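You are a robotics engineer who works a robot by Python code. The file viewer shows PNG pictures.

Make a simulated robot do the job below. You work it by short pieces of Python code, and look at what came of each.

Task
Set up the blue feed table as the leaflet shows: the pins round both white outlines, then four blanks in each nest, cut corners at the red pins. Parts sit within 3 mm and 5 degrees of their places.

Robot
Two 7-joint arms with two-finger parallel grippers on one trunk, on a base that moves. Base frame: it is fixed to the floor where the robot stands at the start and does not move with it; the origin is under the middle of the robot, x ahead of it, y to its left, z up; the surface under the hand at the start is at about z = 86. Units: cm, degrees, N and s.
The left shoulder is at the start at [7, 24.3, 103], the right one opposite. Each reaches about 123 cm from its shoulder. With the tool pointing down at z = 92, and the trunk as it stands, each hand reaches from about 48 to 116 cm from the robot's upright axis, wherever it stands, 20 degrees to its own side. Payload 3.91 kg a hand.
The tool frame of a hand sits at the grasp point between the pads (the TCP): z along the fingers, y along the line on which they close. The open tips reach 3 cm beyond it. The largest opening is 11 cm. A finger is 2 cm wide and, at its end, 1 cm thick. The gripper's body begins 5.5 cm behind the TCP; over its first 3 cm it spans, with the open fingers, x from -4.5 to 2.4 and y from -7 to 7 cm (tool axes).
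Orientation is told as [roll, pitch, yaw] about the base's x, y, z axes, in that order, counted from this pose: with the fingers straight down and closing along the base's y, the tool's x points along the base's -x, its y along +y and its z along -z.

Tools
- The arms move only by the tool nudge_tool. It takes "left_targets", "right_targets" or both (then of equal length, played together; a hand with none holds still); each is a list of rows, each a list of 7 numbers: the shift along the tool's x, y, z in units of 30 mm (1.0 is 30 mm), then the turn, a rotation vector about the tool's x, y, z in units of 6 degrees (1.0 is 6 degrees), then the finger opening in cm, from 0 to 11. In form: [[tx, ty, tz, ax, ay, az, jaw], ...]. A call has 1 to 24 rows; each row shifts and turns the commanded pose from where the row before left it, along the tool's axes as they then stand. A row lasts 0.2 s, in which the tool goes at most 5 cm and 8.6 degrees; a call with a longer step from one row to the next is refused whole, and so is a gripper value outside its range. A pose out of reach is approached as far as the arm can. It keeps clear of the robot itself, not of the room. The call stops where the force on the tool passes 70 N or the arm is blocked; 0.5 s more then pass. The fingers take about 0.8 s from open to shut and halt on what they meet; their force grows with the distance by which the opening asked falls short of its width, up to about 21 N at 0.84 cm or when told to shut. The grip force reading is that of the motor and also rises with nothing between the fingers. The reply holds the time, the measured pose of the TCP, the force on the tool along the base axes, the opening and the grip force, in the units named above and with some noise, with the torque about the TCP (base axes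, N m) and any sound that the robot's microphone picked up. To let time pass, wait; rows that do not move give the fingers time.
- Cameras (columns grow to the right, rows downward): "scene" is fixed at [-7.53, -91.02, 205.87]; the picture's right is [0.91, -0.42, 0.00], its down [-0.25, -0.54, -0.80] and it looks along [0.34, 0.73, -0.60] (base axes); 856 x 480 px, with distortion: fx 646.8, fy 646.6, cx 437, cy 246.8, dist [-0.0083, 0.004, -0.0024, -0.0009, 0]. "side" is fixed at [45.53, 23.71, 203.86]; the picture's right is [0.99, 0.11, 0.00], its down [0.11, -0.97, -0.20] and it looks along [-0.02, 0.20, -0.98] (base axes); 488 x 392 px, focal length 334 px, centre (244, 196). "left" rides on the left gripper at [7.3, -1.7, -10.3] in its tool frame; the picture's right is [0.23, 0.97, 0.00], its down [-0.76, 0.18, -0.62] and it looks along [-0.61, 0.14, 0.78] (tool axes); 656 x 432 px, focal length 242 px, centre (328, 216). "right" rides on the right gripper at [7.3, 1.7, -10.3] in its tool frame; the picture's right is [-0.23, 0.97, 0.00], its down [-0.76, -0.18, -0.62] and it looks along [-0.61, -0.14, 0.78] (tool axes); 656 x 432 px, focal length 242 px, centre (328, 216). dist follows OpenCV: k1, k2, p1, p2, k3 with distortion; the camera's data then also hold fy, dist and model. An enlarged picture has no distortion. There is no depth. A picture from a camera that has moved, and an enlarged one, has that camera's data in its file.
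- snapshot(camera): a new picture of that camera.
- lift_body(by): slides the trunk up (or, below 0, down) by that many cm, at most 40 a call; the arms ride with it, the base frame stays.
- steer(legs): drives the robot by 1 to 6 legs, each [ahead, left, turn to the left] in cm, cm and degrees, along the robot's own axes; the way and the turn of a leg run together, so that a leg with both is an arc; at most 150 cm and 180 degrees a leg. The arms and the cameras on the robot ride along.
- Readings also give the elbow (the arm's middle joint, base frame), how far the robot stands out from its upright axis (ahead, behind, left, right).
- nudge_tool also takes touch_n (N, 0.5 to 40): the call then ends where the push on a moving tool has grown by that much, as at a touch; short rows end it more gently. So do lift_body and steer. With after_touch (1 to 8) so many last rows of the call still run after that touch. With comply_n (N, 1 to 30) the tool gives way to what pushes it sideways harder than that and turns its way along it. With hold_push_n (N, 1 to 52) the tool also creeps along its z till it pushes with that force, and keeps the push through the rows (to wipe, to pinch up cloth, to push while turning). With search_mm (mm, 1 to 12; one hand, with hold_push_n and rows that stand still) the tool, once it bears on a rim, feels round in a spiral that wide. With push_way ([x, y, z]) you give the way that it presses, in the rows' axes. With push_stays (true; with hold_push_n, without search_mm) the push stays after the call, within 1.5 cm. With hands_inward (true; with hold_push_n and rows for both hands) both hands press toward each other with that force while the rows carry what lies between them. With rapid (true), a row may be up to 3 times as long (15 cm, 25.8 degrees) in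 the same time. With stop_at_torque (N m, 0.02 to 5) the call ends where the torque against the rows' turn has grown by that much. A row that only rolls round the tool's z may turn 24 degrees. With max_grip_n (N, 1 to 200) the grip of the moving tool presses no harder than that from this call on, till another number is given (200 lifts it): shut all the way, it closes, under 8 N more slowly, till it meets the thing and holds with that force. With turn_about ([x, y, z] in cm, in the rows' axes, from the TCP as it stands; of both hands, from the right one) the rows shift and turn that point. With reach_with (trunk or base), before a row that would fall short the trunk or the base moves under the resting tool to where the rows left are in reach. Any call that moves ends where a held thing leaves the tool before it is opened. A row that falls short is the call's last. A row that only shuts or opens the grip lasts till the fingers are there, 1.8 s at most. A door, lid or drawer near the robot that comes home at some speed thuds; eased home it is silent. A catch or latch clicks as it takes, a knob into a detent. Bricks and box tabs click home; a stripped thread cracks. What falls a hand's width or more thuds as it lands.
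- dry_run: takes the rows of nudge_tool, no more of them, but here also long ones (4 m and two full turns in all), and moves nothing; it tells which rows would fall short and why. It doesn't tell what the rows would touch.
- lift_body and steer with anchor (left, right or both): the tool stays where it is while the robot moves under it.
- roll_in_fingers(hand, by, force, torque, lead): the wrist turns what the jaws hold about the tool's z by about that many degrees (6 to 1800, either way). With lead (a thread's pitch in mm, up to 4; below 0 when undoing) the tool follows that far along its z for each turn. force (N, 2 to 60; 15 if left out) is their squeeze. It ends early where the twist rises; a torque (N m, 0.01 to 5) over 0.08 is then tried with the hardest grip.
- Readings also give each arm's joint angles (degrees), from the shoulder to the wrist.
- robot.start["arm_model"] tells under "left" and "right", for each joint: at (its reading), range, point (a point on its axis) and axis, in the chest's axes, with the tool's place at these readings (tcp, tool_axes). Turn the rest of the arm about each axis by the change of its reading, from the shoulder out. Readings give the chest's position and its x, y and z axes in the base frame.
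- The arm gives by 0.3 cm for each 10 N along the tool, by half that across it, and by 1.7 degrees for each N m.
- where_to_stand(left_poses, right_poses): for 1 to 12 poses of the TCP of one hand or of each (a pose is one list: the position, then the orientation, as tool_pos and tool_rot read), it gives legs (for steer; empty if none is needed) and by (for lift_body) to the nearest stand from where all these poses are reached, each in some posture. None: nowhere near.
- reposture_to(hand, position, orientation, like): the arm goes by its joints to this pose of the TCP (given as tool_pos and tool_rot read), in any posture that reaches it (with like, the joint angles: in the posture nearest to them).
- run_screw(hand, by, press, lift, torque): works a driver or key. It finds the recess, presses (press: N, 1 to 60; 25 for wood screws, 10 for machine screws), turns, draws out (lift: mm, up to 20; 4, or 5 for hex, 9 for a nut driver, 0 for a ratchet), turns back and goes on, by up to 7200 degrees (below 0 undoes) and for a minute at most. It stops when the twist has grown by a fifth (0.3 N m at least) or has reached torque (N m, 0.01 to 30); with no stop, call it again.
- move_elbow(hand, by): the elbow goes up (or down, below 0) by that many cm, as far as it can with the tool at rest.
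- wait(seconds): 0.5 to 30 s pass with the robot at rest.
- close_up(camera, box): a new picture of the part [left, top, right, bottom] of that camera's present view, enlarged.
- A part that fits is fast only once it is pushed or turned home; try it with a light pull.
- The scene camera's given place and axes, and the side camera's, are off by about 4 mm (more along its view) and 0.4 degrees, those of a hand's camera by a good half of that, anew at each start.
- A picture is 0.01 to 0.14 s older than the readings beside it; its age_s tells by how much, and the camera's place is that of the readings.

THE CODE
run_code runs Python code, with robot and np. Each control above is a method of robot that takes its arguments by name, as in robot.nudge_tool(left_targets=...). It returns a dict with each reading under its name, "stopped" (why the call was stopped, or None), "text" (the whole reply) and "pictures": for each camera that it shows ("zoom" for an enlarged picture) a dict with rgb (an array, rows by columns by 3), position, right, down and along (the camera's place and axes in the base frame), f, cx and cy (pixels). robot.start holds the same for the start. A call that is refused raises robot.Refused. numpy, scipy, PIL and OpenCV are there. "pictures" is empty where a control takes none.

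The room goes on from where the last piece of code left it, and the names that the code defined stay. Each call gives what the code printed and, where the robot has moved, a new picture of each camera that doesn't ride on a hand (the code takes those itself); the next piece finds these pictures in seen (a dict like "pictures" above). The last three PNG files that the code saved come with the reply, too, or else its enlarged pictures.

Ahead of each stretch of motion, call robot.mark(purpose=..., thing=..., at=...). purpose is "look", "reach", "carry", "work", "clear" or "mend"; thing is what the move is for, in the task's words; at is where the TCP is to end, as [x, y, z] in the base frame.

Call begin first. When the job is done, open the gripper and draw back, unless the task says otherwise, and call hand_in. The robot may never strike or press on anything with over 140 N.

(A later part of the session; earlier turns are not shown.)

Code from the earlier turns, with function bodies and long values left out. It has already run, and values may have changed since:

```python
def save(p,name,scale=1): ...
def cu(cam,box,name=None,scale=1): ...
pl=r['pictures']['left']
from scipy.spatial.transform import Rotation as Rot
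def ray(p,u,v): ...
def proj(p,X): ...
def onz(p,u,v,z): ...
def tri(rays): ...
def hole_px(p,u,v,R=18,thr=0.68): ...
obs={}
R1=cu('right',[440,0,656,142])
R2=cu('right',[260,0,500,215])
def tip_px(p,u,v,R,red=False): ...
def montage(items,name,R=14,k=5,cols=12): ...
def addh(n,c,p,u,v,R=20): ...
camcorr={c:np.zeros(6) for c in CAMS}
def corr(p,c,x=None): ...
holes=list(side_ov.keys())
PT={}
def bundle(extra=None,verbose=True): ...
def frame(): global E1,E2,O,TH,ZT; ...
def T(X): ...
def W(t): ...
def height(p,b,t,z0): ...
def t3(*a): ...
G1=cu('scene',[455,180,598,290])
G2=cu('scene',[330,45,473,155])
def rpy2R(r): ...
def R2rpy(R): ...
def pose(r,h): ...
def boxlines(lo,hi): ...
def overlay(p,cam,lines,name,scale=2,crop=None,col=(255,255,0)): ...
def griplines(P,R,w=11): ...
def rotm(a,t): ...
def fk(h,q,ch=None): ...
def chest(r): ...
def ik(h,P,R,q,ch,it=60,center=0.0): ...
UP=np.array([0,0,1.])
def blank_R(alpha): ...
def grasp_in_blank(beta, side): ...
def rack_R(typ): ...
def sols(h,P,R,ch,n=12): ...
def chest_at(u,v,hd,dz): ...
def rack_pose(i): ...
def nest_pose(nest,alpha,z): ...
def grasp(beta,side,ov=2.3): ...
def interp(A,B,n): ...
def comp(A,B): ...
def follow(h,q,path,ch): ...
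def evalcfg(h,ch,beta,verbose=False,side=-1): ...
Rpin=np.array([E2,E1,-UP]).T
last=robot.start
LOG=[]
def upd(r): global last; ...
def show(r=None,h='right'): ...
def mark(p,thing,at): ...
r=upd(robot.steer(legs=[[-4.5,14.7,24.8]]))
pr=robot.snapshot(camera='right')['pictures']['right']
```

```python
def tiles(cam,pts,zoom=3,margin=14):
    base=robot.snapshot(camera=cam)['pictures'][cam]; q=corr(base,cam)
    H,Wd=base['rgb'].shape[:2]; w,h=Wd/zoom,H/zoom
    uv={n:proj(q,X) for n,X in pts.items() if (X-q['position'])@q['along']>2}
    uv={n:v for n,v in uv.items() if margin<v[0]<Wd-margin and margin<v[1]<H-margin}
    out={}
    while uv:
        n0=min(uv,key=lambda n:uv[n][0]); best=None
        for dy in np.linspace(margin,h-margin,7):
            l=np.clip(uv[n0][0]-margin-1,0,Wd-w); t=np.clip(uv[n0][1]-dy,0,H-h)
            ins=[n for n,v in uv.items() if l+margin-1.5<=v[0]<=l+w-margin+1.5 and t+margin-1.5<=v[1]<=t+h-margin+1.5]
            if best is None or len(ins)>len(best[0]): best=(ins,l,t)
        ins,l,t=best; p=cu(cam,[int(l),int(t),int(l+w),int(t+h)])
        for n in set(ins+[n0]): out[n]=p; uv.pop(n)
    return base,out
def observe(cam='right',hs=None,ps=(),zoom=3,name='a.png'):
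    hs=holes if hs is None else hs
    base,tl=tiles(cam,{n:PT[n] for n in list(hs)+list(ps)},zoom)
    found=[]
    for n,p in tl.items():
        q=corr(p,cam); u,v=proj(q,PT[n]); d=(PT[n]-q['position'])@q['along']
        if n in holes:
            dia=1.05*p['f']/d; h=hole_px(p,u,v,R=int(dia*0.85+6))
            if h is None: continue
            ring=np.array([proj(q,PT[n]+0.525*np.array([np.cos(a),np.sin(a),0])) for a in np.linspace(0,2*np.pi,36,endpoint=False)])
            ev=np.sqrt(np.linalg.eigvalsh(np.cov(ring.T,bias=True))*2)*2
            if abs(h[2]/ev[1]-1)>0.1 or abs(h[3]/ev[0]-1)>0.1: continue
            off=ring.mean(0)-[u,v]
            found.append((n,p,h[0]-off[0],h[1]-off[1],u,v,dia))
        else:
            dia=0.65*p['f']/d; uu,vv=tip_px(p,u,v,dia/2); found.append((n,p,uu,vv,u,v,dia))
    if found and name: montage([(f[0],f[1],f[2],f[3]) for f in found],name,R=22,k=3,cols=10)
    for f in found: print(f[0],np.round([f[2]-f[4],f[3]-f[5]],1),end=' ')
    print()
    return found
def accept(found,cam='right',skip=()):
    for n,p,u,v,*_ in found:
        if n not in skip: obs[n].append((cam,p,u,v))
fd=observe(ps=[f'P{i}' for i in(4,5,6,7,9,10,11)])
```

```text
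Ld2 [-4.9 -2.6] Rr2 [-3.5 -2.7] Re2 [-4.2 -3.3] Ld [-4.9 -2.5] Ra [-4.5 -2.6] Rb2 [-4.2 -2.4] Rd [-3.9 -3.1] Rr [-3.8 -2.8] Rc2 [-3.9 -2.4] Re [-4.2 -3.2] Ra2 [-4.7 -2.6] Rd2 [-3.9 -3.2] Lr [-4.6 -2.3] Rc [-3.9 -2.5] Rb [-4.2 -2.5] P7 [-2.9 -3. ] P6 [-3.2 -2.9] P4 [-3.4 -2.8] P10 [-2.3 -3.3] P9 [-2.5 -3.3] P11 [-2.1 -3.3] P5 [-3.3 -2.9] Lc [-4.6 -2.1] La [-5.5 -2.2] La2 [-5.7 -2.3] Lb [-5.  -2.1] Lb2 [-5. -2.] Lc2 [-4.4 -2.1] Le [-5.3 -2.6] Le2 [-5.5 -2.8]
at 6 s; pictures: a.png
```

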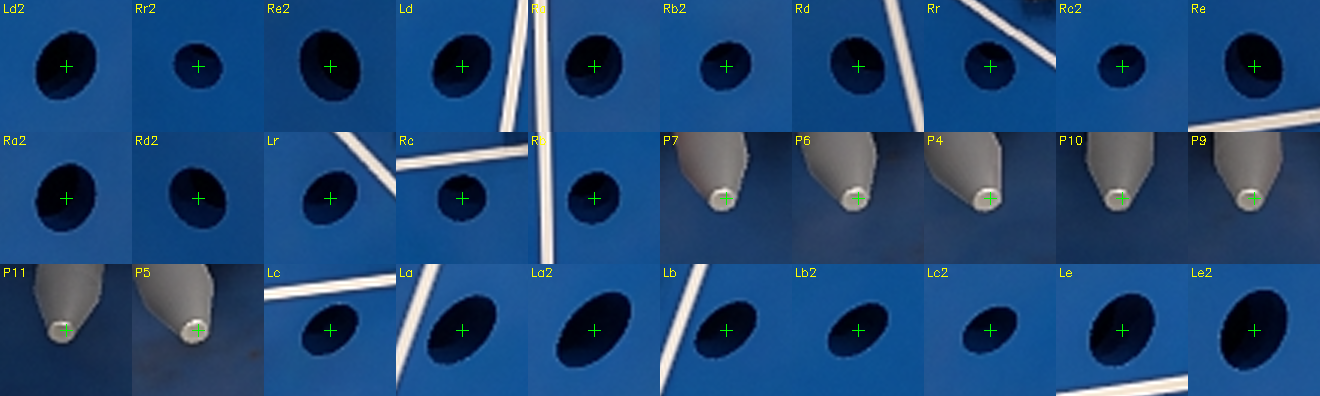

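```python
accept(fd,skip=[f'P{i}' for i in range(12)]); sd=bundle(); frame(); print(PT['La'].round(2),sd['La'].round(2),TH)
def dense(A,wps,blend=3.0):
    """A=(P,R); wps=[(P,R[,blend])]; returns dense poses with rounded corners"""
    K=[A]+list(wps)
    def dist(a,b): return max(np.linalg.norm(a[0]-b[0]),np.degrees(Rot.from_matrix(b[1]@a[1].T).magnitude())*0.55,1e-6)
    def lerp(a,b,s): return (a[0]+(b[0]-a[0])*s,Rot.from_rotvec(Rot.from_matrix(b[1]@a[1].T).as_rotvec()*s).as_matrix()@a[1])
    out=[A[:2]]; cur=A
    for i in range(1,len(K)):
        if i<len(K)-1:
            b=K[i][2] if len(K[i])>2 else blend
            d1=dist(K[i-1],K[i]); d2=dist(K[i],K[i+1])
            b1=min(b,d1*(0.5 if i>1 else 0.95)); b2=min(b,d2*(0.5 if i<len(K)-2 else 0.95))
            s=lerp(K[i],K[i-1],b1/d1); e=lerp(K[i],K[i+1],b2/d2)
        else: s=K[i]
        n=max(1,int(dist(cur,s)/0.25))
        out+=[lerp(cur,s,t) for t in np.linspace(0,1,n+1)[1:]]
        if i<len(K)-1:
            out+=[lerp(lerp(s,K[i],t),lerp(K[i],e,t),t) for t in np.linspace(0,1,21)[1:]]; cur=e
    S=np.concatenate([[0],np.cumsum([dist(a,b) for a,b in zip(out[:-1],out[1:])])])
    return out,S,lerp
def plan(A,wps,vmax=4.0,acc=1.1,blend=3.0,v0=0.0,v1=0.0,nmin=1):
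    D,S,lerp=dense(A,wps,blend); L=S[-1]
    s=np.linspace(0,L,400); v=np.minimum(vmax,np.minimum(np.sqrt(v0**2+2*acc*s),np.sqrt(v1**2+2*acc*(L-s))))
    t=np.concatenate([[0],np.cumsum(np.diff(s)/np.maximum((v[1:]+v[:-1])/2,1e-6))])
    n=max(nmin,int(np.ceil(t[-1]))); ss=np.interp(np.linspace(0,t[-1],n+1)[1:],t,s)
    out=[]
    for x in ss:
        i=min(np.searchsorted(S,x,side='right')-1,len(D)-2); out.append(lerp(D[i],D[i+1],min(1,(x-S[i])/(S[i+1]-S[i]))))
    return out
def torows(A,poses,jaw):
    rows=[];P,R=A[:2]
    for k,(p,r) in enumerate(poses):
        j=jaw[k] if hasattr(jaw,'__len__') else jaw
        rows.append([float(x) for x in list(R.T@(p-P)/3)+list(np.degrees(Rot.from_matrix(R.T@r).as_rotvec())/6)+[j]]); P,R=p,r
    return rows
JAW=11.0
def cur(h='right'): return pose(last,h)
def move(wps,jaw=None,jspan=(0,1),A=None,vmax=4.0,acc=1.1,blend=3.0,v0=0,v1=0,nmin=1,dry=False,quiet=False,**kw):
    global JAW
    A=A or cur(); ps=plan(A,wps,vmax,acc,blend,v0,v1,nmin); n=len(ps)
    j1=JAW if jaw is None else jaw
    js=[JAW+(j1-JAW)*float(np.clip(((k+1)/n-jspan[0])/(jspan[1]-jspan[0]),0,1)) for k in range(n)]
    rows=torows(A,ps,js)
    if dry: 
        return robot.dry_run(right_targets=rows[:24])
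    for k in range(0,n,24):
        r=upd(robot.nudge_tool(right_targets=rows[k:k+24],**kw))
        if r['stopped']: break
    JAW=j1
    if not quiet: show(r)
    return r
Rpin=np.array([E2,E1,-UP]).T
tgt=np.array([*PT['P0'][:2],98.5])
print(move([(tgt+UP*5,Rpin),(tgt,Rpin)],jaw=3.2,dry=True)['text'])
```

```text
side 7 0.1 | scene 13 0.06 | right 8 0.05 | side 10 0.06 | right 15 0.05 | left 10 0.17 | scene 14 0.1 | side 2 0.1 | left 9 0.16 | side 6 0.1 | right 7 0.24 | scene 12 0.21 | side 5 0.23 | side 4 0.04 | side 6 0.46 | side 1 0.31 | scene 1 0.51 | 
scene [ 0.58 -0.02  0.34  0.08  0.3  -0.05] [0.23 0.2  0.28 0.05 0.08 0.07]
side [ 0.11  0.07 -0.04 -0.14 -0.03 -0.23] [0.25 0.22 0.2  0.1  0.12 0.09]
left [-0.28  0.05  0.04 -0.03  0.06  0.07] [0.18 0.15 0.21 0.14 0.09 0.09]
right [ 0.09 -0.01 -0.    0.06  0.13 -0.26] [0.13 0.14 0.19 0.11 0.09 0.08]
[31.3  72.46 88.11] [0.17 0.18 0.22] 18.91947474881867
every row is in reach
at 6 s; pictures: scene, side
```

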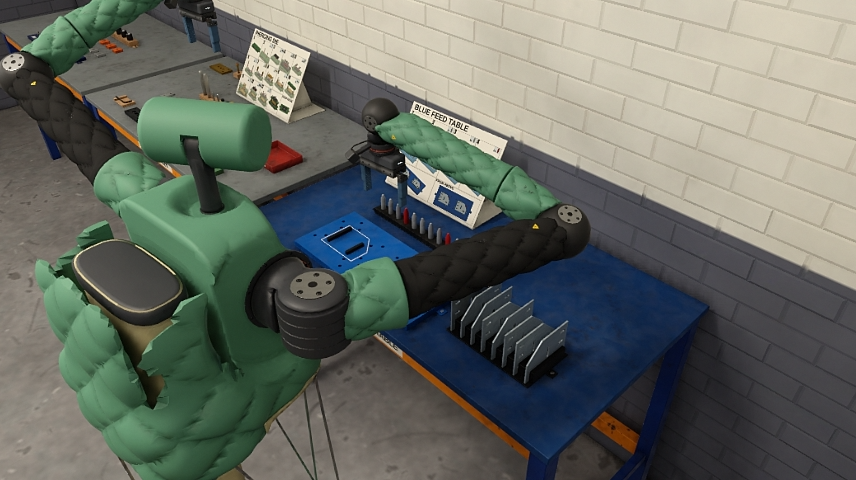

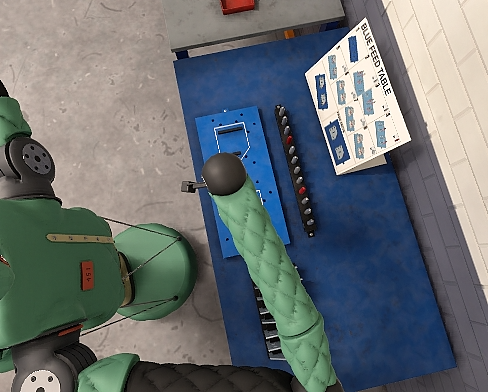

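```python
mark('reach','grey pin 1 for the left outline',[*PT['P0'][:2],92.6])
r=move([(tgt+UP*5,Rpin),(tgt,Rpin)],jaw=3.2,jspan=(0.1,0.8)); print(T(tgt).round(2),R2rpy(Rpin))
pr=robot.snapshot(camera='right')['pictures']['right']
P,R=cur(); overlay(pr,'right',griplines(P,R,3.2),'b.png',2)
fd=observe(ps=[f'P{i}' for i in(0,1,2,4,5,6,7)])
```

```text
t=11.6 stop=None T=[19.98 25.53 98.73] rot=[0.0, 0.1, -71.1] F(uvz)=[-0.1 -0.3  0.6] M=[0.02, 0.02, 0.01] w=3.22 gf=0.0 q=[83.1, -10.3, -90.6, 56.9, -96.2, 86.2, -16.8] elb=[  1. -22. 122.]
[19.96 25.73 98.5 ] [  0.           0.         -71.08052525]
Lc [2.  6.5] La [1.8 7.3] La2 [1.8 7.8] Lb [2.  7.2] Lc2 [1.9 6.5] Lr [2.1 6. ] P2 [3.2 5.8] P0 [1.6 5.9] Lb2 [2.  7.4] P1 [2.7 5.6] P6 [0.8 8.9] P5 [-4.8 -7.1] P4 [-6.3 -4.5] P7 [1.3 6.5]
at 12 s; pictures: scene, side, b.png, a.png
```

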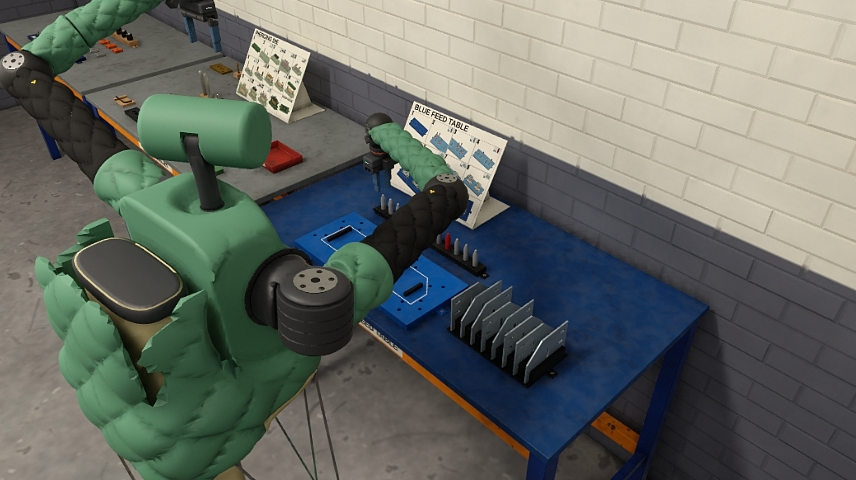

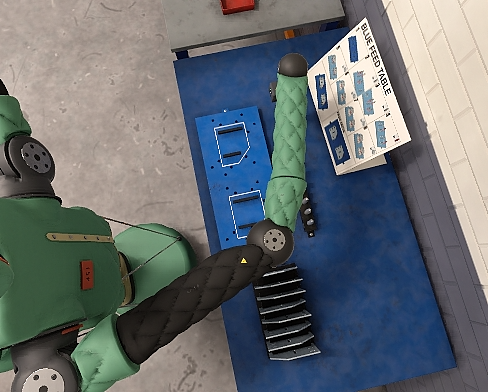

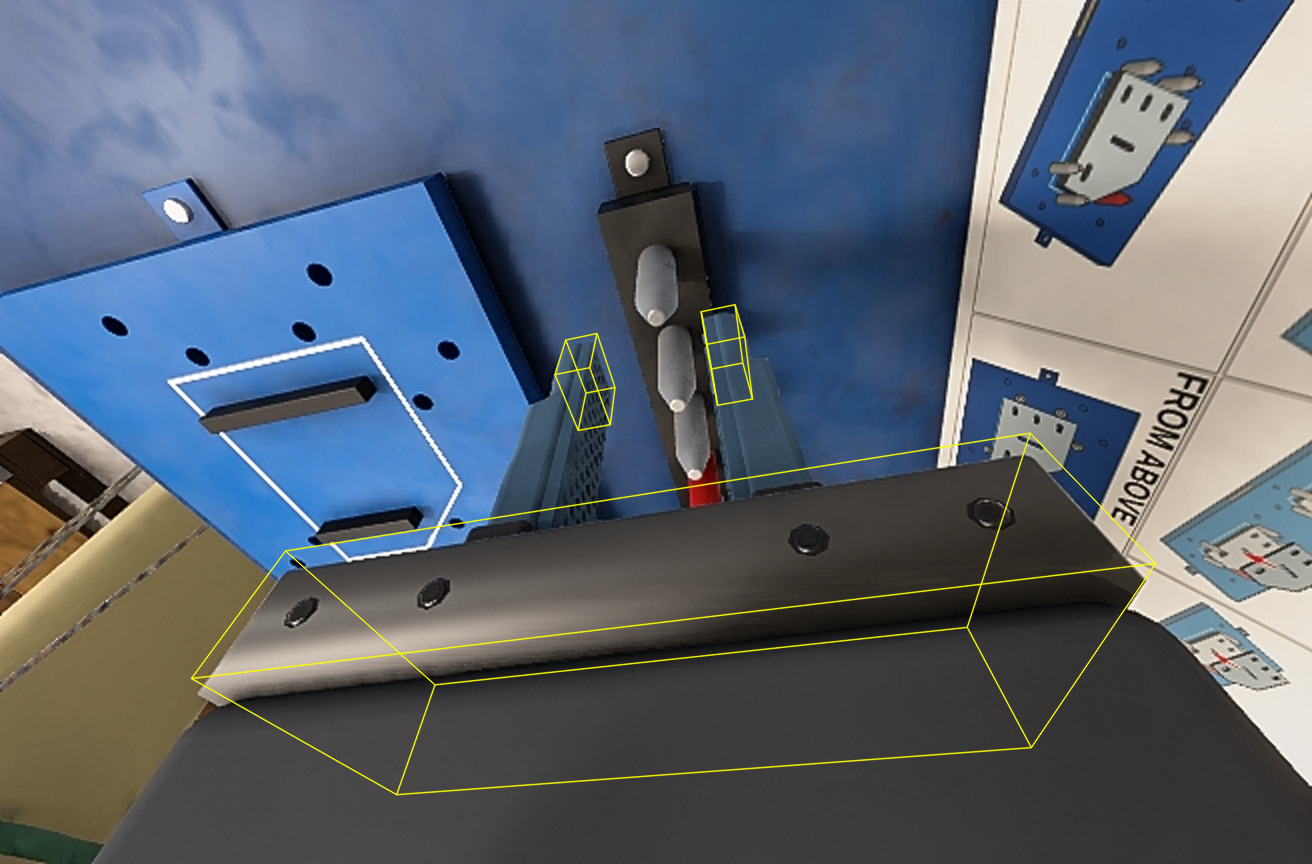

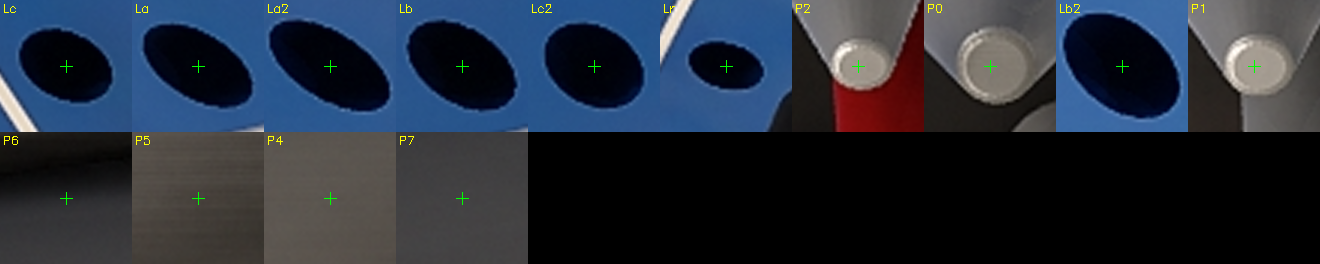

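```python
accept(fd,skip=[f'P{i}' for i in range(12)]); sd=bundle(); frame(); print(PT['La'].round(2),sd['La'].round(2),PT['P0'].round(2),sd['P0'].round(2),TH)
P,R=cur(); print(R.T@(PT['P0']-P))
z=cu('right',[260,110,420,270]); overlay(z,'right',griplines(P,R,3.22)+[(PT['P0'],PT['P0']-UP*5.4,(0,255,0)),(PT['P1'],PT['P1']-UP*5.4,(0,255,0))],'b.png',2)
overlay(pr,'right',griplines(P,R,3.2),'a.png',2)
```

```text
side 7 0.1 | scene 13 0.07 | right 8 0.07 | right 6 0.18 | side 10 0.1 | right 15 0.1 | right 1 0.1 | left 10 0.18 | scene 14 0.11 | side 2 0.13 | left 9 0.16 | side 6 0.11 | right 7 0.23 | scene 12 0.21 | side 5 0.24 | side 4 0.04 | side 6 0.45 | side 1 0.32 | scene 1 0.5 | 
scene [ 0.51 -0.02  0.51  0.09  0.32 -0.02] [0.2  0.18 0.22 0.05 0.06 0.05]
side [ 0.04  0.18  0.03 -0.11 -0.01 -0.2 ] [0.23 0.2  0.19 0.1  0.11 0.06]
left [-0.4   0.05 -0.03 -0.03  0.04  0.1 ] [0.08 0.12 0.16 0.13 0.08 0.07]
right [-0.03 -0.01 -0.    0.1   0.18 -0.18] [0.06 0.12 0.14 0.09 0.05 0.05]
[31.31 72.34 88.23] [0.07 0.06 0.17] [53.19 79.16 93.52] [0.06 0.06 0.17] 18.880096205392636
[ 0.06410978 -0.08839367  5.21246164]
at 12 s; pictures: b.png, a.png
```

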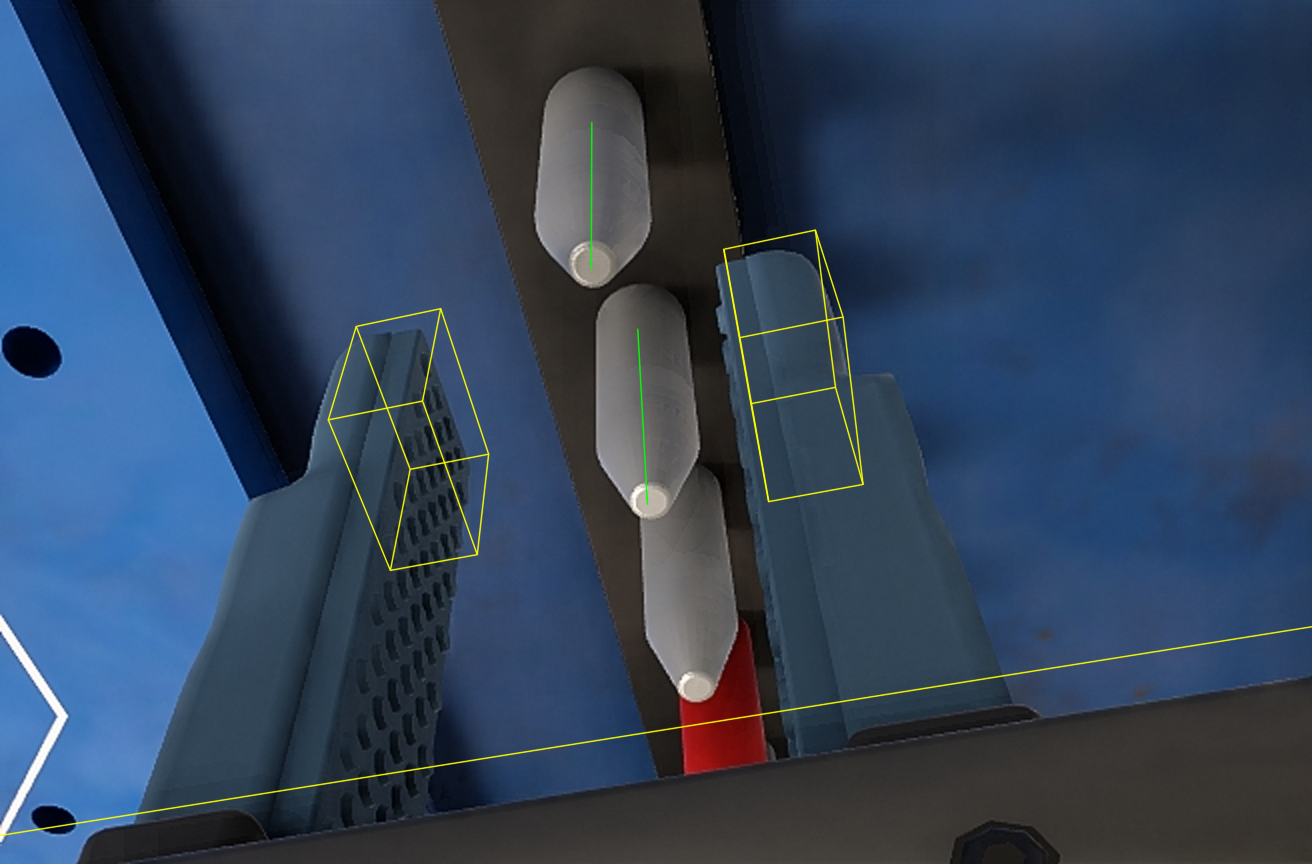

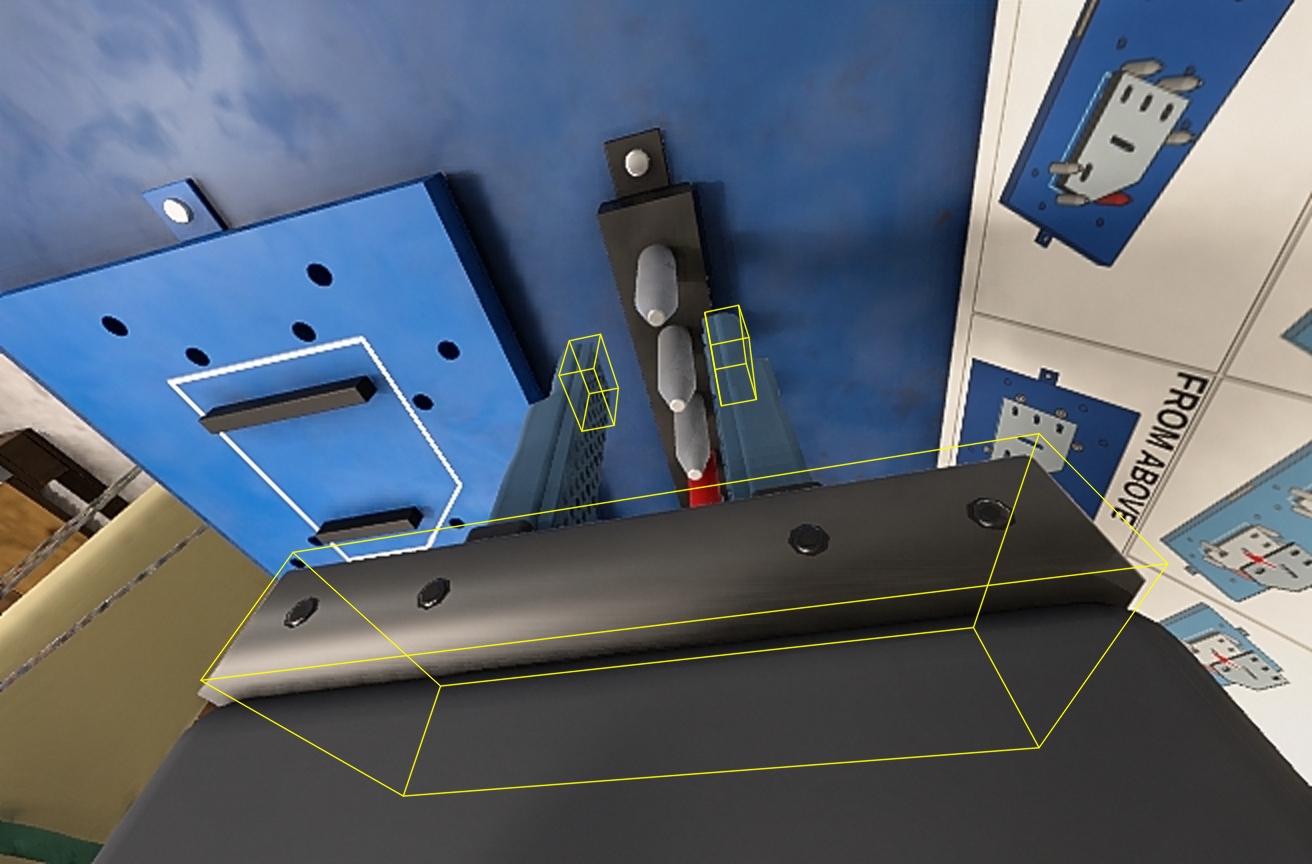

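```python
pr_now=pr; pose_now=cur(); z_now=z
sr=pose(robot.start,'right'); sl=pose(robot.start,'left')
SCR=[('right',pr_now,pose_now,[(301/2,612/2),(433/2,593/2),(809/2,539/2),(990/2,513/2)],0.02),
     ('left',pl,sl,[(342/2,497/2),(517/2,523/2),(879/2,576/2),(1008/2,595/2)],0.02),
     ('scene',G1,sr,[(200+u/3,90+v/3) for u,v in[(459,516),(393,446),(239,283),(178,217)]],0.06),
     ('scene',G2,sl,[(200+u/3,170+v/3) for u,v in[(447,434),(413,397),(332,310),(299,273)]],0.06)]
EXTRA=[]
def extra(cc,X,verbose=False):
    rays={0:[],1:[]}; ws={0:[],1:[]}
    for c,p,(P,R),uvs,sg in SCR:
        q=corr(p,c,cc[c])
        for k,(u,v) in enumerate(uvs):
            o,d=ray(q,u,v); o=R.T@(o-P); d=R.T@d
            if k<2: o=o*[1,-1,1]; d=d*[1,-1,1]
            i=0 if k in(0,3) else 1; rays[i].append((o,d)); ws[i].append(sg)
    out=[]
    for i in(0,1):
        A=np.zeros((3,3));b=np.zeros(3)
        for (o,d),s in zip(rays[i],ws[i]): M=(np.eye(3)-np.outer(d,d))/s**2;A+=M;b+=M@o
        Y=np.linalg.solve(A,b)
        e=[np.cross(Y-o,d)/s for (o,d),s in zip(rays[i],ws[i])]; out+=e
        if verbose: print('screw',Y.round(2),[round(np.linalg.norm(x)*s,3) for x,s in zip(e,ws[i])])
    P,R=pose_now; q=corr(z_now,'right',cc['right'])
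    for y,(u,v) in((-1.61,(420/2,330/2)),(1.61,(718/2,266/2))):
        o,d=ray(q,u,v); e=np.cross(P+R@np.array([1,y,3])-o,d); out.append(e/0.07)
        if verbose: print('tip',np.linalg.norm(e).round(3))
    for f in EXTRA: out.append(np.atleast_1d(f(cc,X)))
    return np.concatenate(out)
sd=bundle(extra); frame(); extra(camcorr,PT,True)
print(PT['La'].round(2),sd['La'].round(2),PT['P0'].round(2),sd['P0'].round(2),TH)
P,R=cur(); print(R.T@(PT['P0']-P))
overlay(z,'right',griplines(P,R,3.22)+[(PT['P0'],PT['P0']-UP*5.4,(0,255,0)),(PT['P1'],PT['P1']-UP*5.4,(0,255,0))],'b.png',2);
```

```text
side 7 0.14 | scene 13 0.1 | right 8 0.17 | right 6 0.17 | side 10 0.14 | right 15 0.18 | right 1 0.05 | left 10 0.17 | scene 14 0.16 | side 2 0.15 | left 9 0.15 | side 6 0.15 | right 7 0.29 | scene 12 0.19 | side 5 0.27 | side 4 0.07 | side 6 0.49 | side 1 0.42 | scene 1 0.45 | 
scene [0.03 0.18 0.18 0.17 0.45 0.04] [0.13 0.13 0.18 0.04 0.04 0.04]
side [-0.2   0.19 -0.16 -0.03  0.11 -0.07] [0.22 0.18 0.14 0.09 0.11 0.04]
left [-0.23  0.19 -0.1  -0.11  0.03  0.26] [0.02 0.06 0.11 0.08 0.06 0.05]
right [ 0.12 -0.27 -0.1  -0.08  0.09 -0.03] [0.02 0.06 0.1  0.07 0.05 0.04]
screw [ 2.44  4.63 -6.44] [np.float64(0.023), np.float64(0.004), np.float64(0.018), np.float64(0.01), np.float64(0.048), np.float64(0.056), np.float64(0.055), np.float64(0.088)]
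screw [ 2.43  2.54 -6.43] [np.float64(0.023), np.float64(0.004), np.float64(0.011), np.float64(0.009), np.float64(0.056), np.float64(0.035), np.float64(0.059), np.float64(0.108)]
tip 0.109
tip 0.094
[31.35 72.62 88.16] [0.05 0.04 0.11] [53.3  79.42 93.49] [0.04 0.04 0.11] 18.721888674970764
[0.27274175 0.10025857 5.23998825]
at 12 s; pictures: b.png
```

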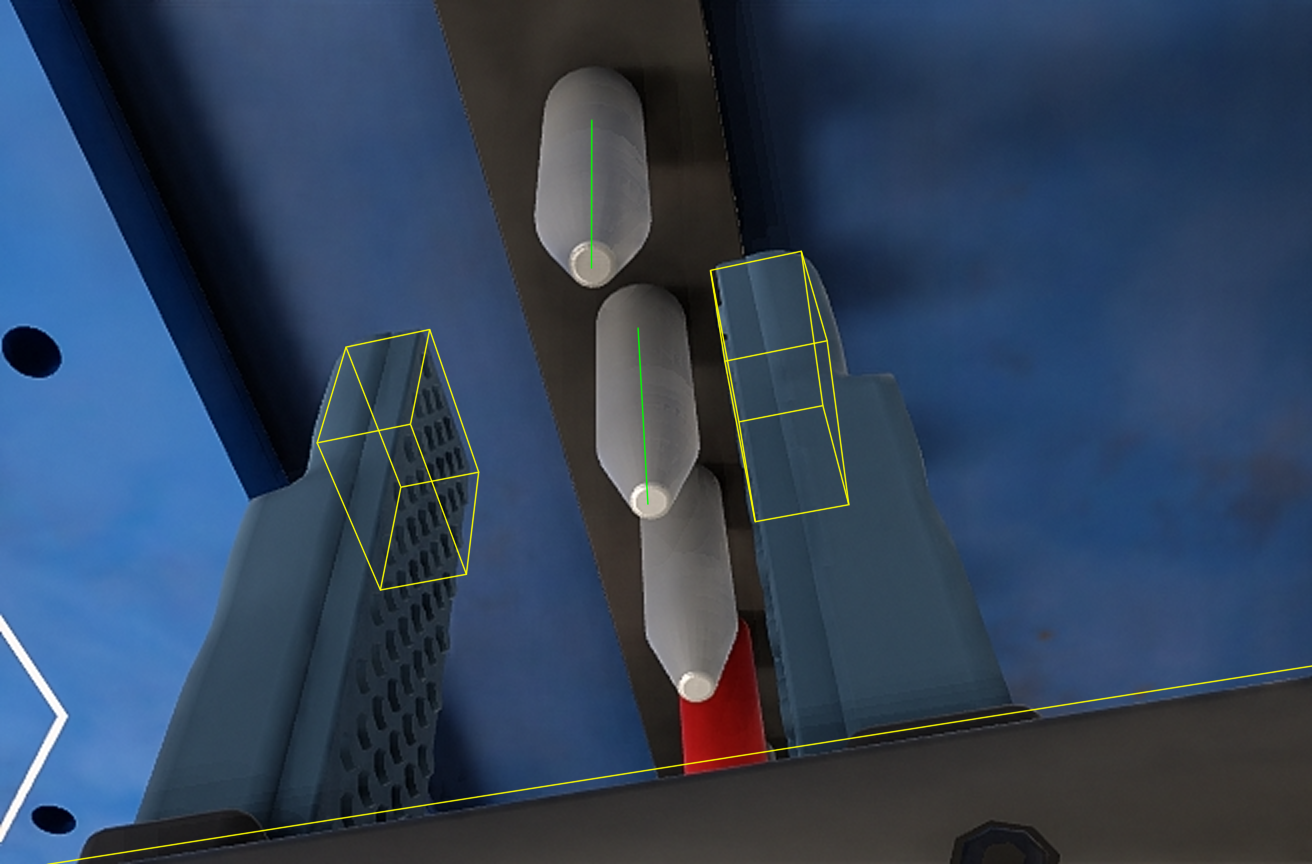

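```python
Rpin=np.array([E2,E1,-UP]).T
ZG=92.55
tgt=np.array([*PT['P0'][:2],ZG])
r=move([(tgt+UP*3.5,Rpin),(tgt,Rpin)],vmax=2.5,acc=0.8); print(T(tgt).round(2))
P,R=cur(); print(R.T@(PT['P0']-P))
z=cu('right',[260,110,420,270]); overlay(z,'right',griplines(P,R,3.22)+[(PT['P0'],PT['P0']-UP*5.4,(0,255,0)),(PT['P1'],PT['P1']-UP*5.4,(0,255,0))],'b.png',2);
fd=observe(ps=['P0'])
```

```text
t=13.2 stop=None T=[19.87 25.69 92.59] rot=[-0.2, 0.1, -71.6] F(uvz)=[-0.3  0.5 -0.6] M=[0.0, -0.04, -0.01] w=3.22 gf=0.1 q=[79.7, -11.5, -92.7, 53.8, -97.8, 83.0, -17.7] elb=[  0. -21. 119.]
[19.98 25.78 92.55]
[ 0.09142942  0.10425593 -0.90070696]
Lc [ 5.4 -3.1] La [10.9 -3.9] Lb [ 9.3 -3. ] Lc2 [ 5.8 -2.5] P0 [-0.4 -7.6]
at 13 s; pictures: scene, side, b.png, a.png
```

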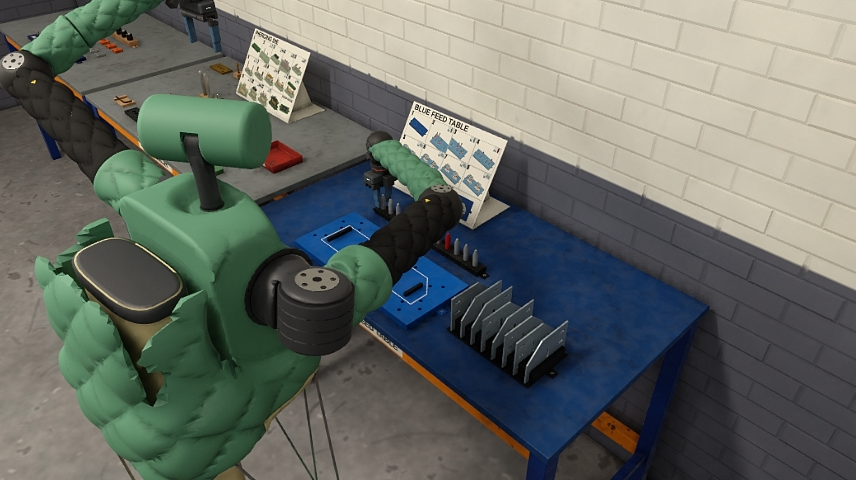

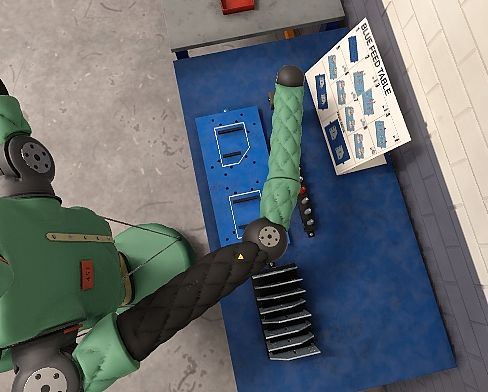

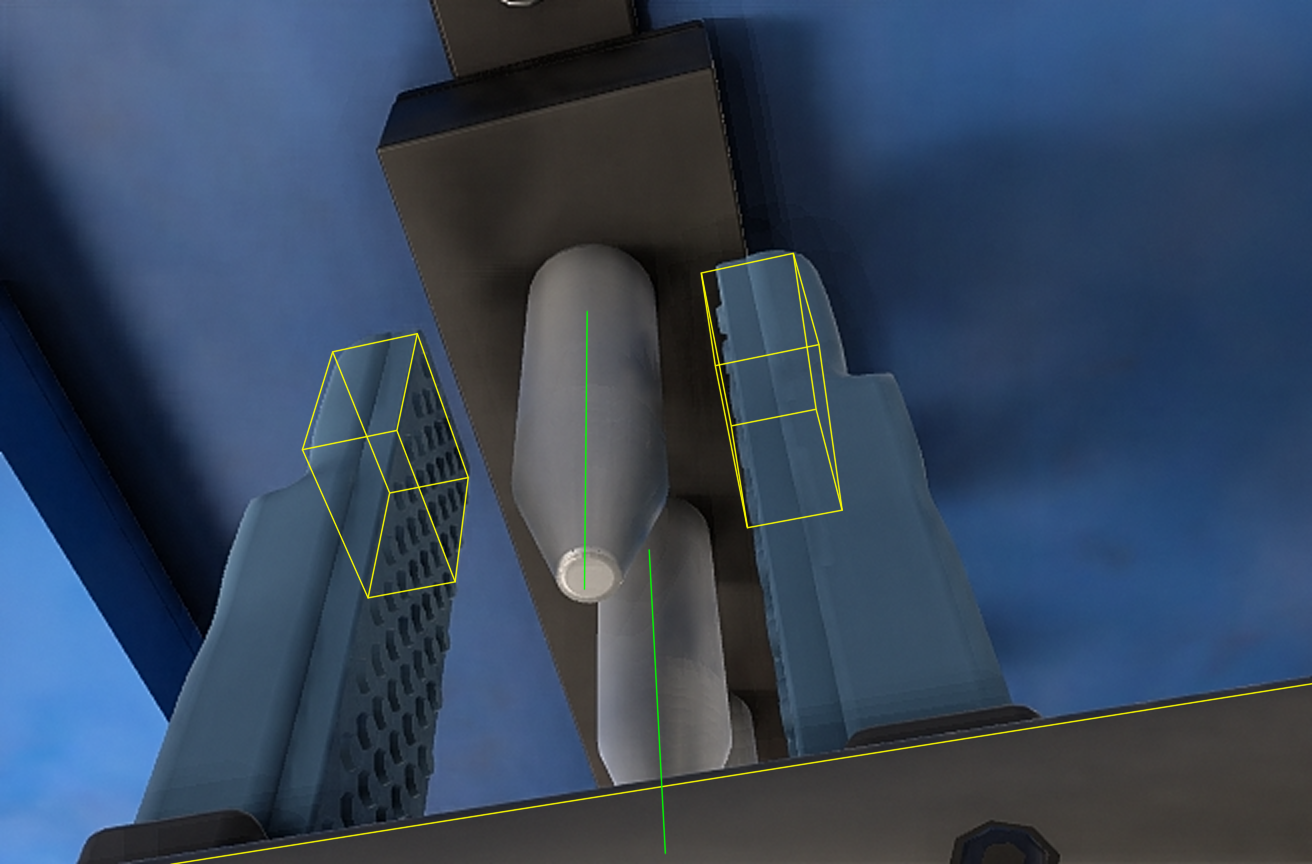

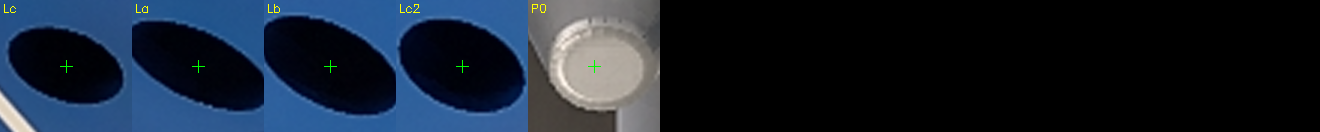

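```python
for i in range(3):
    r=robot.snapshot(camera='right'); p=r['pictures']['right']; print(list(r.keys()),r['text'][:200]); print(p['position'],p['right'],p['along'],p['age_s'])
def cam_in_tool(p,PR):
    P,R=PR; return (R.T@(p['position']-P)).round(3),(R.T@p['right']).round(4),(R.T@p['along']).round(4)
print(cam_in_tool(z,cur())); print(cam_in_tool(pr_now,pose_now)); print(cam_in_tool(R1,sr)); print(cam_in_tool(pl,sl))
print(cam_in_tool(obs['Ld2'][-1][1],pose(LOG[1],'right')))
```

```text
['stopped', 'text', 'taken', 'pictures'] taken
[ 52.6   86.65 102.76] [ 0.9959  0.0902 -0.0031] [ 0.0539 -0.6212 -0.7819] 0.031
['stopped', 'text', 'taken', 'pictures'] taken
[ 52.6   86.65 102.76] [ 0.9959  0.0902 -0.0031] [ 0.0539 -0.6212 -0.7819] 0.031
['stopped', 'text', 'taken', 'pictures'] taken
[ 52.6   86.65 102.76] [ 0.9959  0.0902 -0.0031] [ 0.0539 -0.6212 -0.7819] 0.031
(array([  7.191,   1.687, -10.163]), array([-2.288e-01,  9.735e-01, -7.000e-04]), array([-0.6078, -0.1422,  0.7813]))
(array([  7.26 ,   1.602, -10.367]), array([-0.2264,  0.974 ,  0.0017]), array([-0.6069, -0.1425,  0.7818]))
(array([  7.22 ,   1.802, -10.283]), array([-2.285e-01,  9.736e-01, -5.000e-04]), array([-0.6057, -0.1417,  0.7829]))
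(array([  7.611,  -1.677, -10.317]), array([0.2262, 0.9741, 0.0014]), array([-0.6075,  0.1399,  0.7819]))
(array([  7.384,   1.75 , -10.189]), array([-2.310e-01,  9.729e-01, -3.000e-04]), array([-0.6042, -0.1432,  0.7839]))
at 13 s; pictures: none, as the robot has not moved
```

```python
p=robot.snapshot(camera='left')['pictures']['left']; print(cam_in_tool(p,pose(last,'left')))
for r in LOG: print(r['clock'],r['left_tool_pos'],r['left_tool_rot'],r['chest position'],r['robot x, y, heading'],r['left_joint angles'])
print(last['text'])
for r in [robot.start]+LOG:
    P,R,_,_=fk('right',r['right_joint angles'],chest(r)); Pm,Rm=pose(r,'right'); print((Pm-P).round(2),np.degrees(Rot.from_matrix(Rm@R.T).as_rotvec()).round(2))
```

```text
(array([  7.246,  -1.545, -10.302]), array([ 2.281e-01,  9.736e-01, -3.000e-04]), array([-0.6074,  0.1425,  0.7815]))
4.2 [53.35, 73.55, 144.41] [-0.1, 0.1, 0.1] [0.91, 0.47, 127.84] [-0.04, -0.02, 0.0] [16.4, 109.3, 5.1, 95.4, 111.5, -108.9, 7.1]
6.4 [10.07, 102.51, 144.37] [-0.4, 0.0, 24.7] [-7.09, 14.3, 127.69] [-7.87, 13.38, 24.9] [16.5, 109.2, 5.0, 95.4, 111.5, -109.0, 7.1]
11.6 [10.38, 102.12, 144.4] [-0.1, 0.2, 24.6] [-6.91, 14.58, 128.23] [-7.84, 13.35, 24.8] [17.0, 109.1, 4.7, 96.1, 111.4, -109.0, 7.6]
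13.2 [10.37, 102.13, 144.39] [-0.1, 0.2, 24.6] [-6.92, 14.59, 128.23] [-7.84, 13.35, 24.8] [17.0, 109.1, 4.7, 96.1, 111.4, -109.0, 7.6]
clock: 13.2
left_tool_pos: [10.37, 102.13, 144.39]
left_tool_rot: [-0.1, 0.2, 24.6]
left_wrist_force: [-0.1, 0.2, -0.4]
left_moment: [0.01, -0.01, -0.03]
left_grip_width: 11.0
left_finger_force: 0.1
left_joint angles: [17.0, 109.1, 4.7, 96.1, 111.4, -109.0, 7.6]
left_elbow: [-33.73, 83.79, 146.23]
right_tool_pos: [53.23, 79.3, 92.59]
right_tool_rot: [-0.2, 0.1, -71.6]
right_wrist_force: [-0.4, 0.4, -0.6]
right_moment: [0.0, -0.04, -0.01]
right_grip_width: 3.22
right_finger_force: 0.1
right_joint angles: [79.7, -11.5, -92.7, 53.8, -97.8, 83.0, -17.7]
right_elbow: [49.61, 28.41, 118.79]
right joints allow a turn about the tool's z of: [190.0, -150.0]
trunk travel left (down, up): [-72.4, 21.6]
robot x, y, heading: [-7.84, 13.35, 24.8]
stands out: [88.6, 27.0, 84.5, 31.4]
chest position: [-6.92, 14.59, 128.23]
chest axes: [[0.9089, 0.4169, -0.0081], [-0.417, 0.9089, -0.0069], [0.0045, 0.0097, 0.9999]]
[ 0.91  0.5  -0.59] [-0.24  0.33  0.08]
[ 0.6   0.42 -0.46] [-0.26  0.38  0.05]
[ 0.71  0.61 -0.38] [-0.36  0.18  0.11]
[ 0.4   0.46 -0.9 ] [-0.38  0.17  0.05]
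[ 0.32  0.34 -0.92] [-0.36  0.21  0.08]
at 13 s; pictures: none, as the robot has not moved
```

```python
def mount(h):
    s=1 if h=='right' else -1
    rt=np.array([-0.2283*s,0.9736,0]); rt/=np.linalg.norm(rt); al=np.array([-0.6068,-0.1423*s,0.7820]); al-=rt*(al@rt); al/=np.linalg.norm(al)
    return np.array([7.3,1.7*s,-10.3]),rt,np.cross(al,rt),al
def retag(p,h,PR):
    if 'orig' not in p: p['orig']={k:np.array(p[k]) for k in('position','right','down','along')}
    P,R=PR; m=mount(h); p['position']=P+R@m[0]; p['right'],p['down'],p['along']=R@m[1],R@m[2],R@m[3]; return p
accept(fd,skip=['P0'])
print('--- picture poses'); sd=bundle(extra)
allp={id(p):(c,p) for n in obs for c,p,u,v in obs[n] if c in('left','right')}
for c,p in [('right',pr_now),('right',z_now),('left',pl),('right',R2),('right',z)]: allp[id(p)]=(c,p)
rd=[robot.start]+LOG
for c,p in allp.values():
    o=p.get('orig',p)['position']
    cands=[pose(r,c) for r in rd]; PR=min(cands,key=lambda a:np.linalg.norm(a[0]+a[1]@mount(c)[0]-o)) if np.linalg.norm(o-[46.93,6.08,131.8])>0.01 else sr
    retag(p,c,PR)
print('--- TCP poses'); sd=bundle(extra); frame(); extra(camcorr,PT,True)
print(PT['La'].round(2),sd['La'].round(2),PT['P0'].round(2),sd['P0'].round(2),TH)
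P,R=cur(); print(R.T@(PT['P0']-P))
overlay(z,'right',griplines(P,R,3.22)+[(PT['P0'],PT['P0']-UP*5.4,(0,255,0)),(PT['P1'],PT['P1']-UP*5.4,(0,255,0))],'b.png',2);
```

```text
--- picture poses
side 7 0.16 | scene 13 0.1 | right 8 0.19 | right 6 0.22 | right 2 0.26 | right 2 0.22 | side 10 0.14 | right 15 0.16 | right 1 0.03 | left 10 0.18 | scene 14 0.14 | side 2 0.14 | left 9 0.16 | side 6 0.16 | right 7 0.33 | scene 12 0.2 | side 5 0.27 | side 4 0.07 | side 6 0.5 | side 1 0.45 | scene 1 0.42 | 
scene [-0.03  0.16  0.    0.15  0.47  0.04] [0.13 0.13 0.18 0.04 0.04 0.04]
side [-0.17  0.2  -0.22 -0.04  0.1  -0.06] [0.22 0.18 0.14 0.09 0.11 0.04]
left [-0.24  0.19 -0.11 -0.15  0.04  0.28] [0.02 0.06 0.11 0.08 0.06 0.05]
right [ 0.13 -0.28 -0.12 -0.11  0.03 -0.04] [0.02 0.06 0.1  0.07 0.05 0.04]
--- TCP poses
side 7 0.16 | scene 13 0.08 | right 8 0.14 | right 6 0.15 | right 2 0.19 | right 2 0.22 | side 10 0.08 | right 15 0.09 | right 1 0.08 | left 10 0.16 | scene 14 0.15 | side 2 0.18 | left 9 0.17 | side 6 0.1 | right 7 0.24 | scene 12 0.19 | side 5 0.25 | side 4 0.05 | side 6 0.46 | side 1 0.24 | scene 1 0.47 | 
scene [ 0.19  0.09 -0.13  0.11  0.42  0.09] [0.13 0.13 0.17 0.04 0.04 0.04]
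side [ 0.07  0.27 -0.29 -0.03 -0.01 -0.04] [0.22 0.18 0.13 0.09 0.11 0.04]
left [-0.17  0.02 -0.21 -0.03 -0.12  0.31] [0.02 0.06 0.1  0.08 0.06 0.05]
right [ 0.09 -0.12 -0.02  0.19  0.01  0.01] [0.02 0.06 0.1  0.06 0.04 0.04]
screw [ 2.32  4.65 -6.35] [np.float64(0.005), np.float64(0.014), np.float64(0.015), np.float64(0.009), np.float64(0.036), np.float64(0.066), np.float64(0.049), np.float64(0.065)]
screw [ 2.3   2.56 -6.34] [np.float64(0.006), np.float64(0.017), np.float64(0.009), np.float64(0.006), np.float64(0.044), np.float64(0.038), np.float64(0.049), np.float64(0.082)]
tip 0.048
tip 0.131
[31.35 72.62 88.06] [0.04 0.03 0.1 ] [53.36 79.41 93.38] [0.04 0.03 0.11] 18.718523653153742
[ 0.06267645  0.14975333 -0.79133098]
at 13 s; pictures: b.png
```

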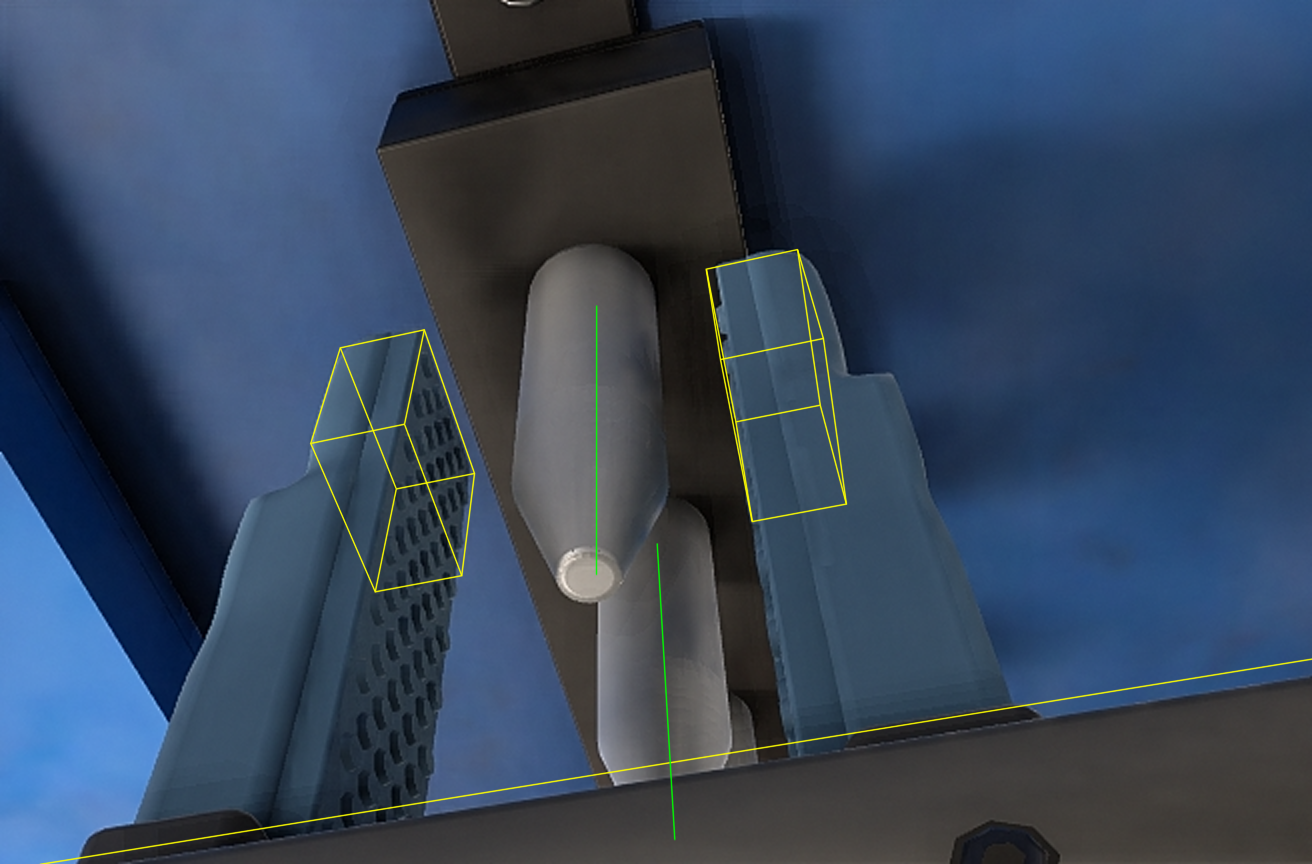

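```python
_cu=cu
def cu(cam,box,name=None,scale=1):
    p=_cu(cam,box,name,scale)
    if cam in('left','right'): retag(p,cam,cur(cam))
    return p
def snap(cam='right'):
    p=robot.snapshot(camera=cam)['pictures'][cam]
    if cam in('left','right'): retag(p,cam,cur(cam))
    return p
def grip(j,quiet=False,**kw):
    global JAW
    r=upd(robot.nudge_tool(right_targets=[[0,0,0,0,0,0,float(j)]],**kw)); JAW=j
    if not quiet: show(r)
    return r
grip(0)
z=cu('right',[260,110,420,270]); P,R=cur(); overlay(z,'right',griplines(P,R,last['right_grip_width'])+[(P,P+R[:,2]*4.5,(0,255,0))],'a.png',2);
```

```text
t=13.8 stop=None T=[19.84 25.74 92.6 ] rot=[-0.3, 0.0, -71.6] F(uvz)=[-0.6  0.2 -0.8] M=[0.04, -0.02, -0.01] w=1.51 gf=21.5 q=[79.7, -11.6, -92.7, 53.8, -97.8, 83.1, -17.7] elb=[  0. -21. 119.]
at 14 s; pictures: scene, side, a.png
```

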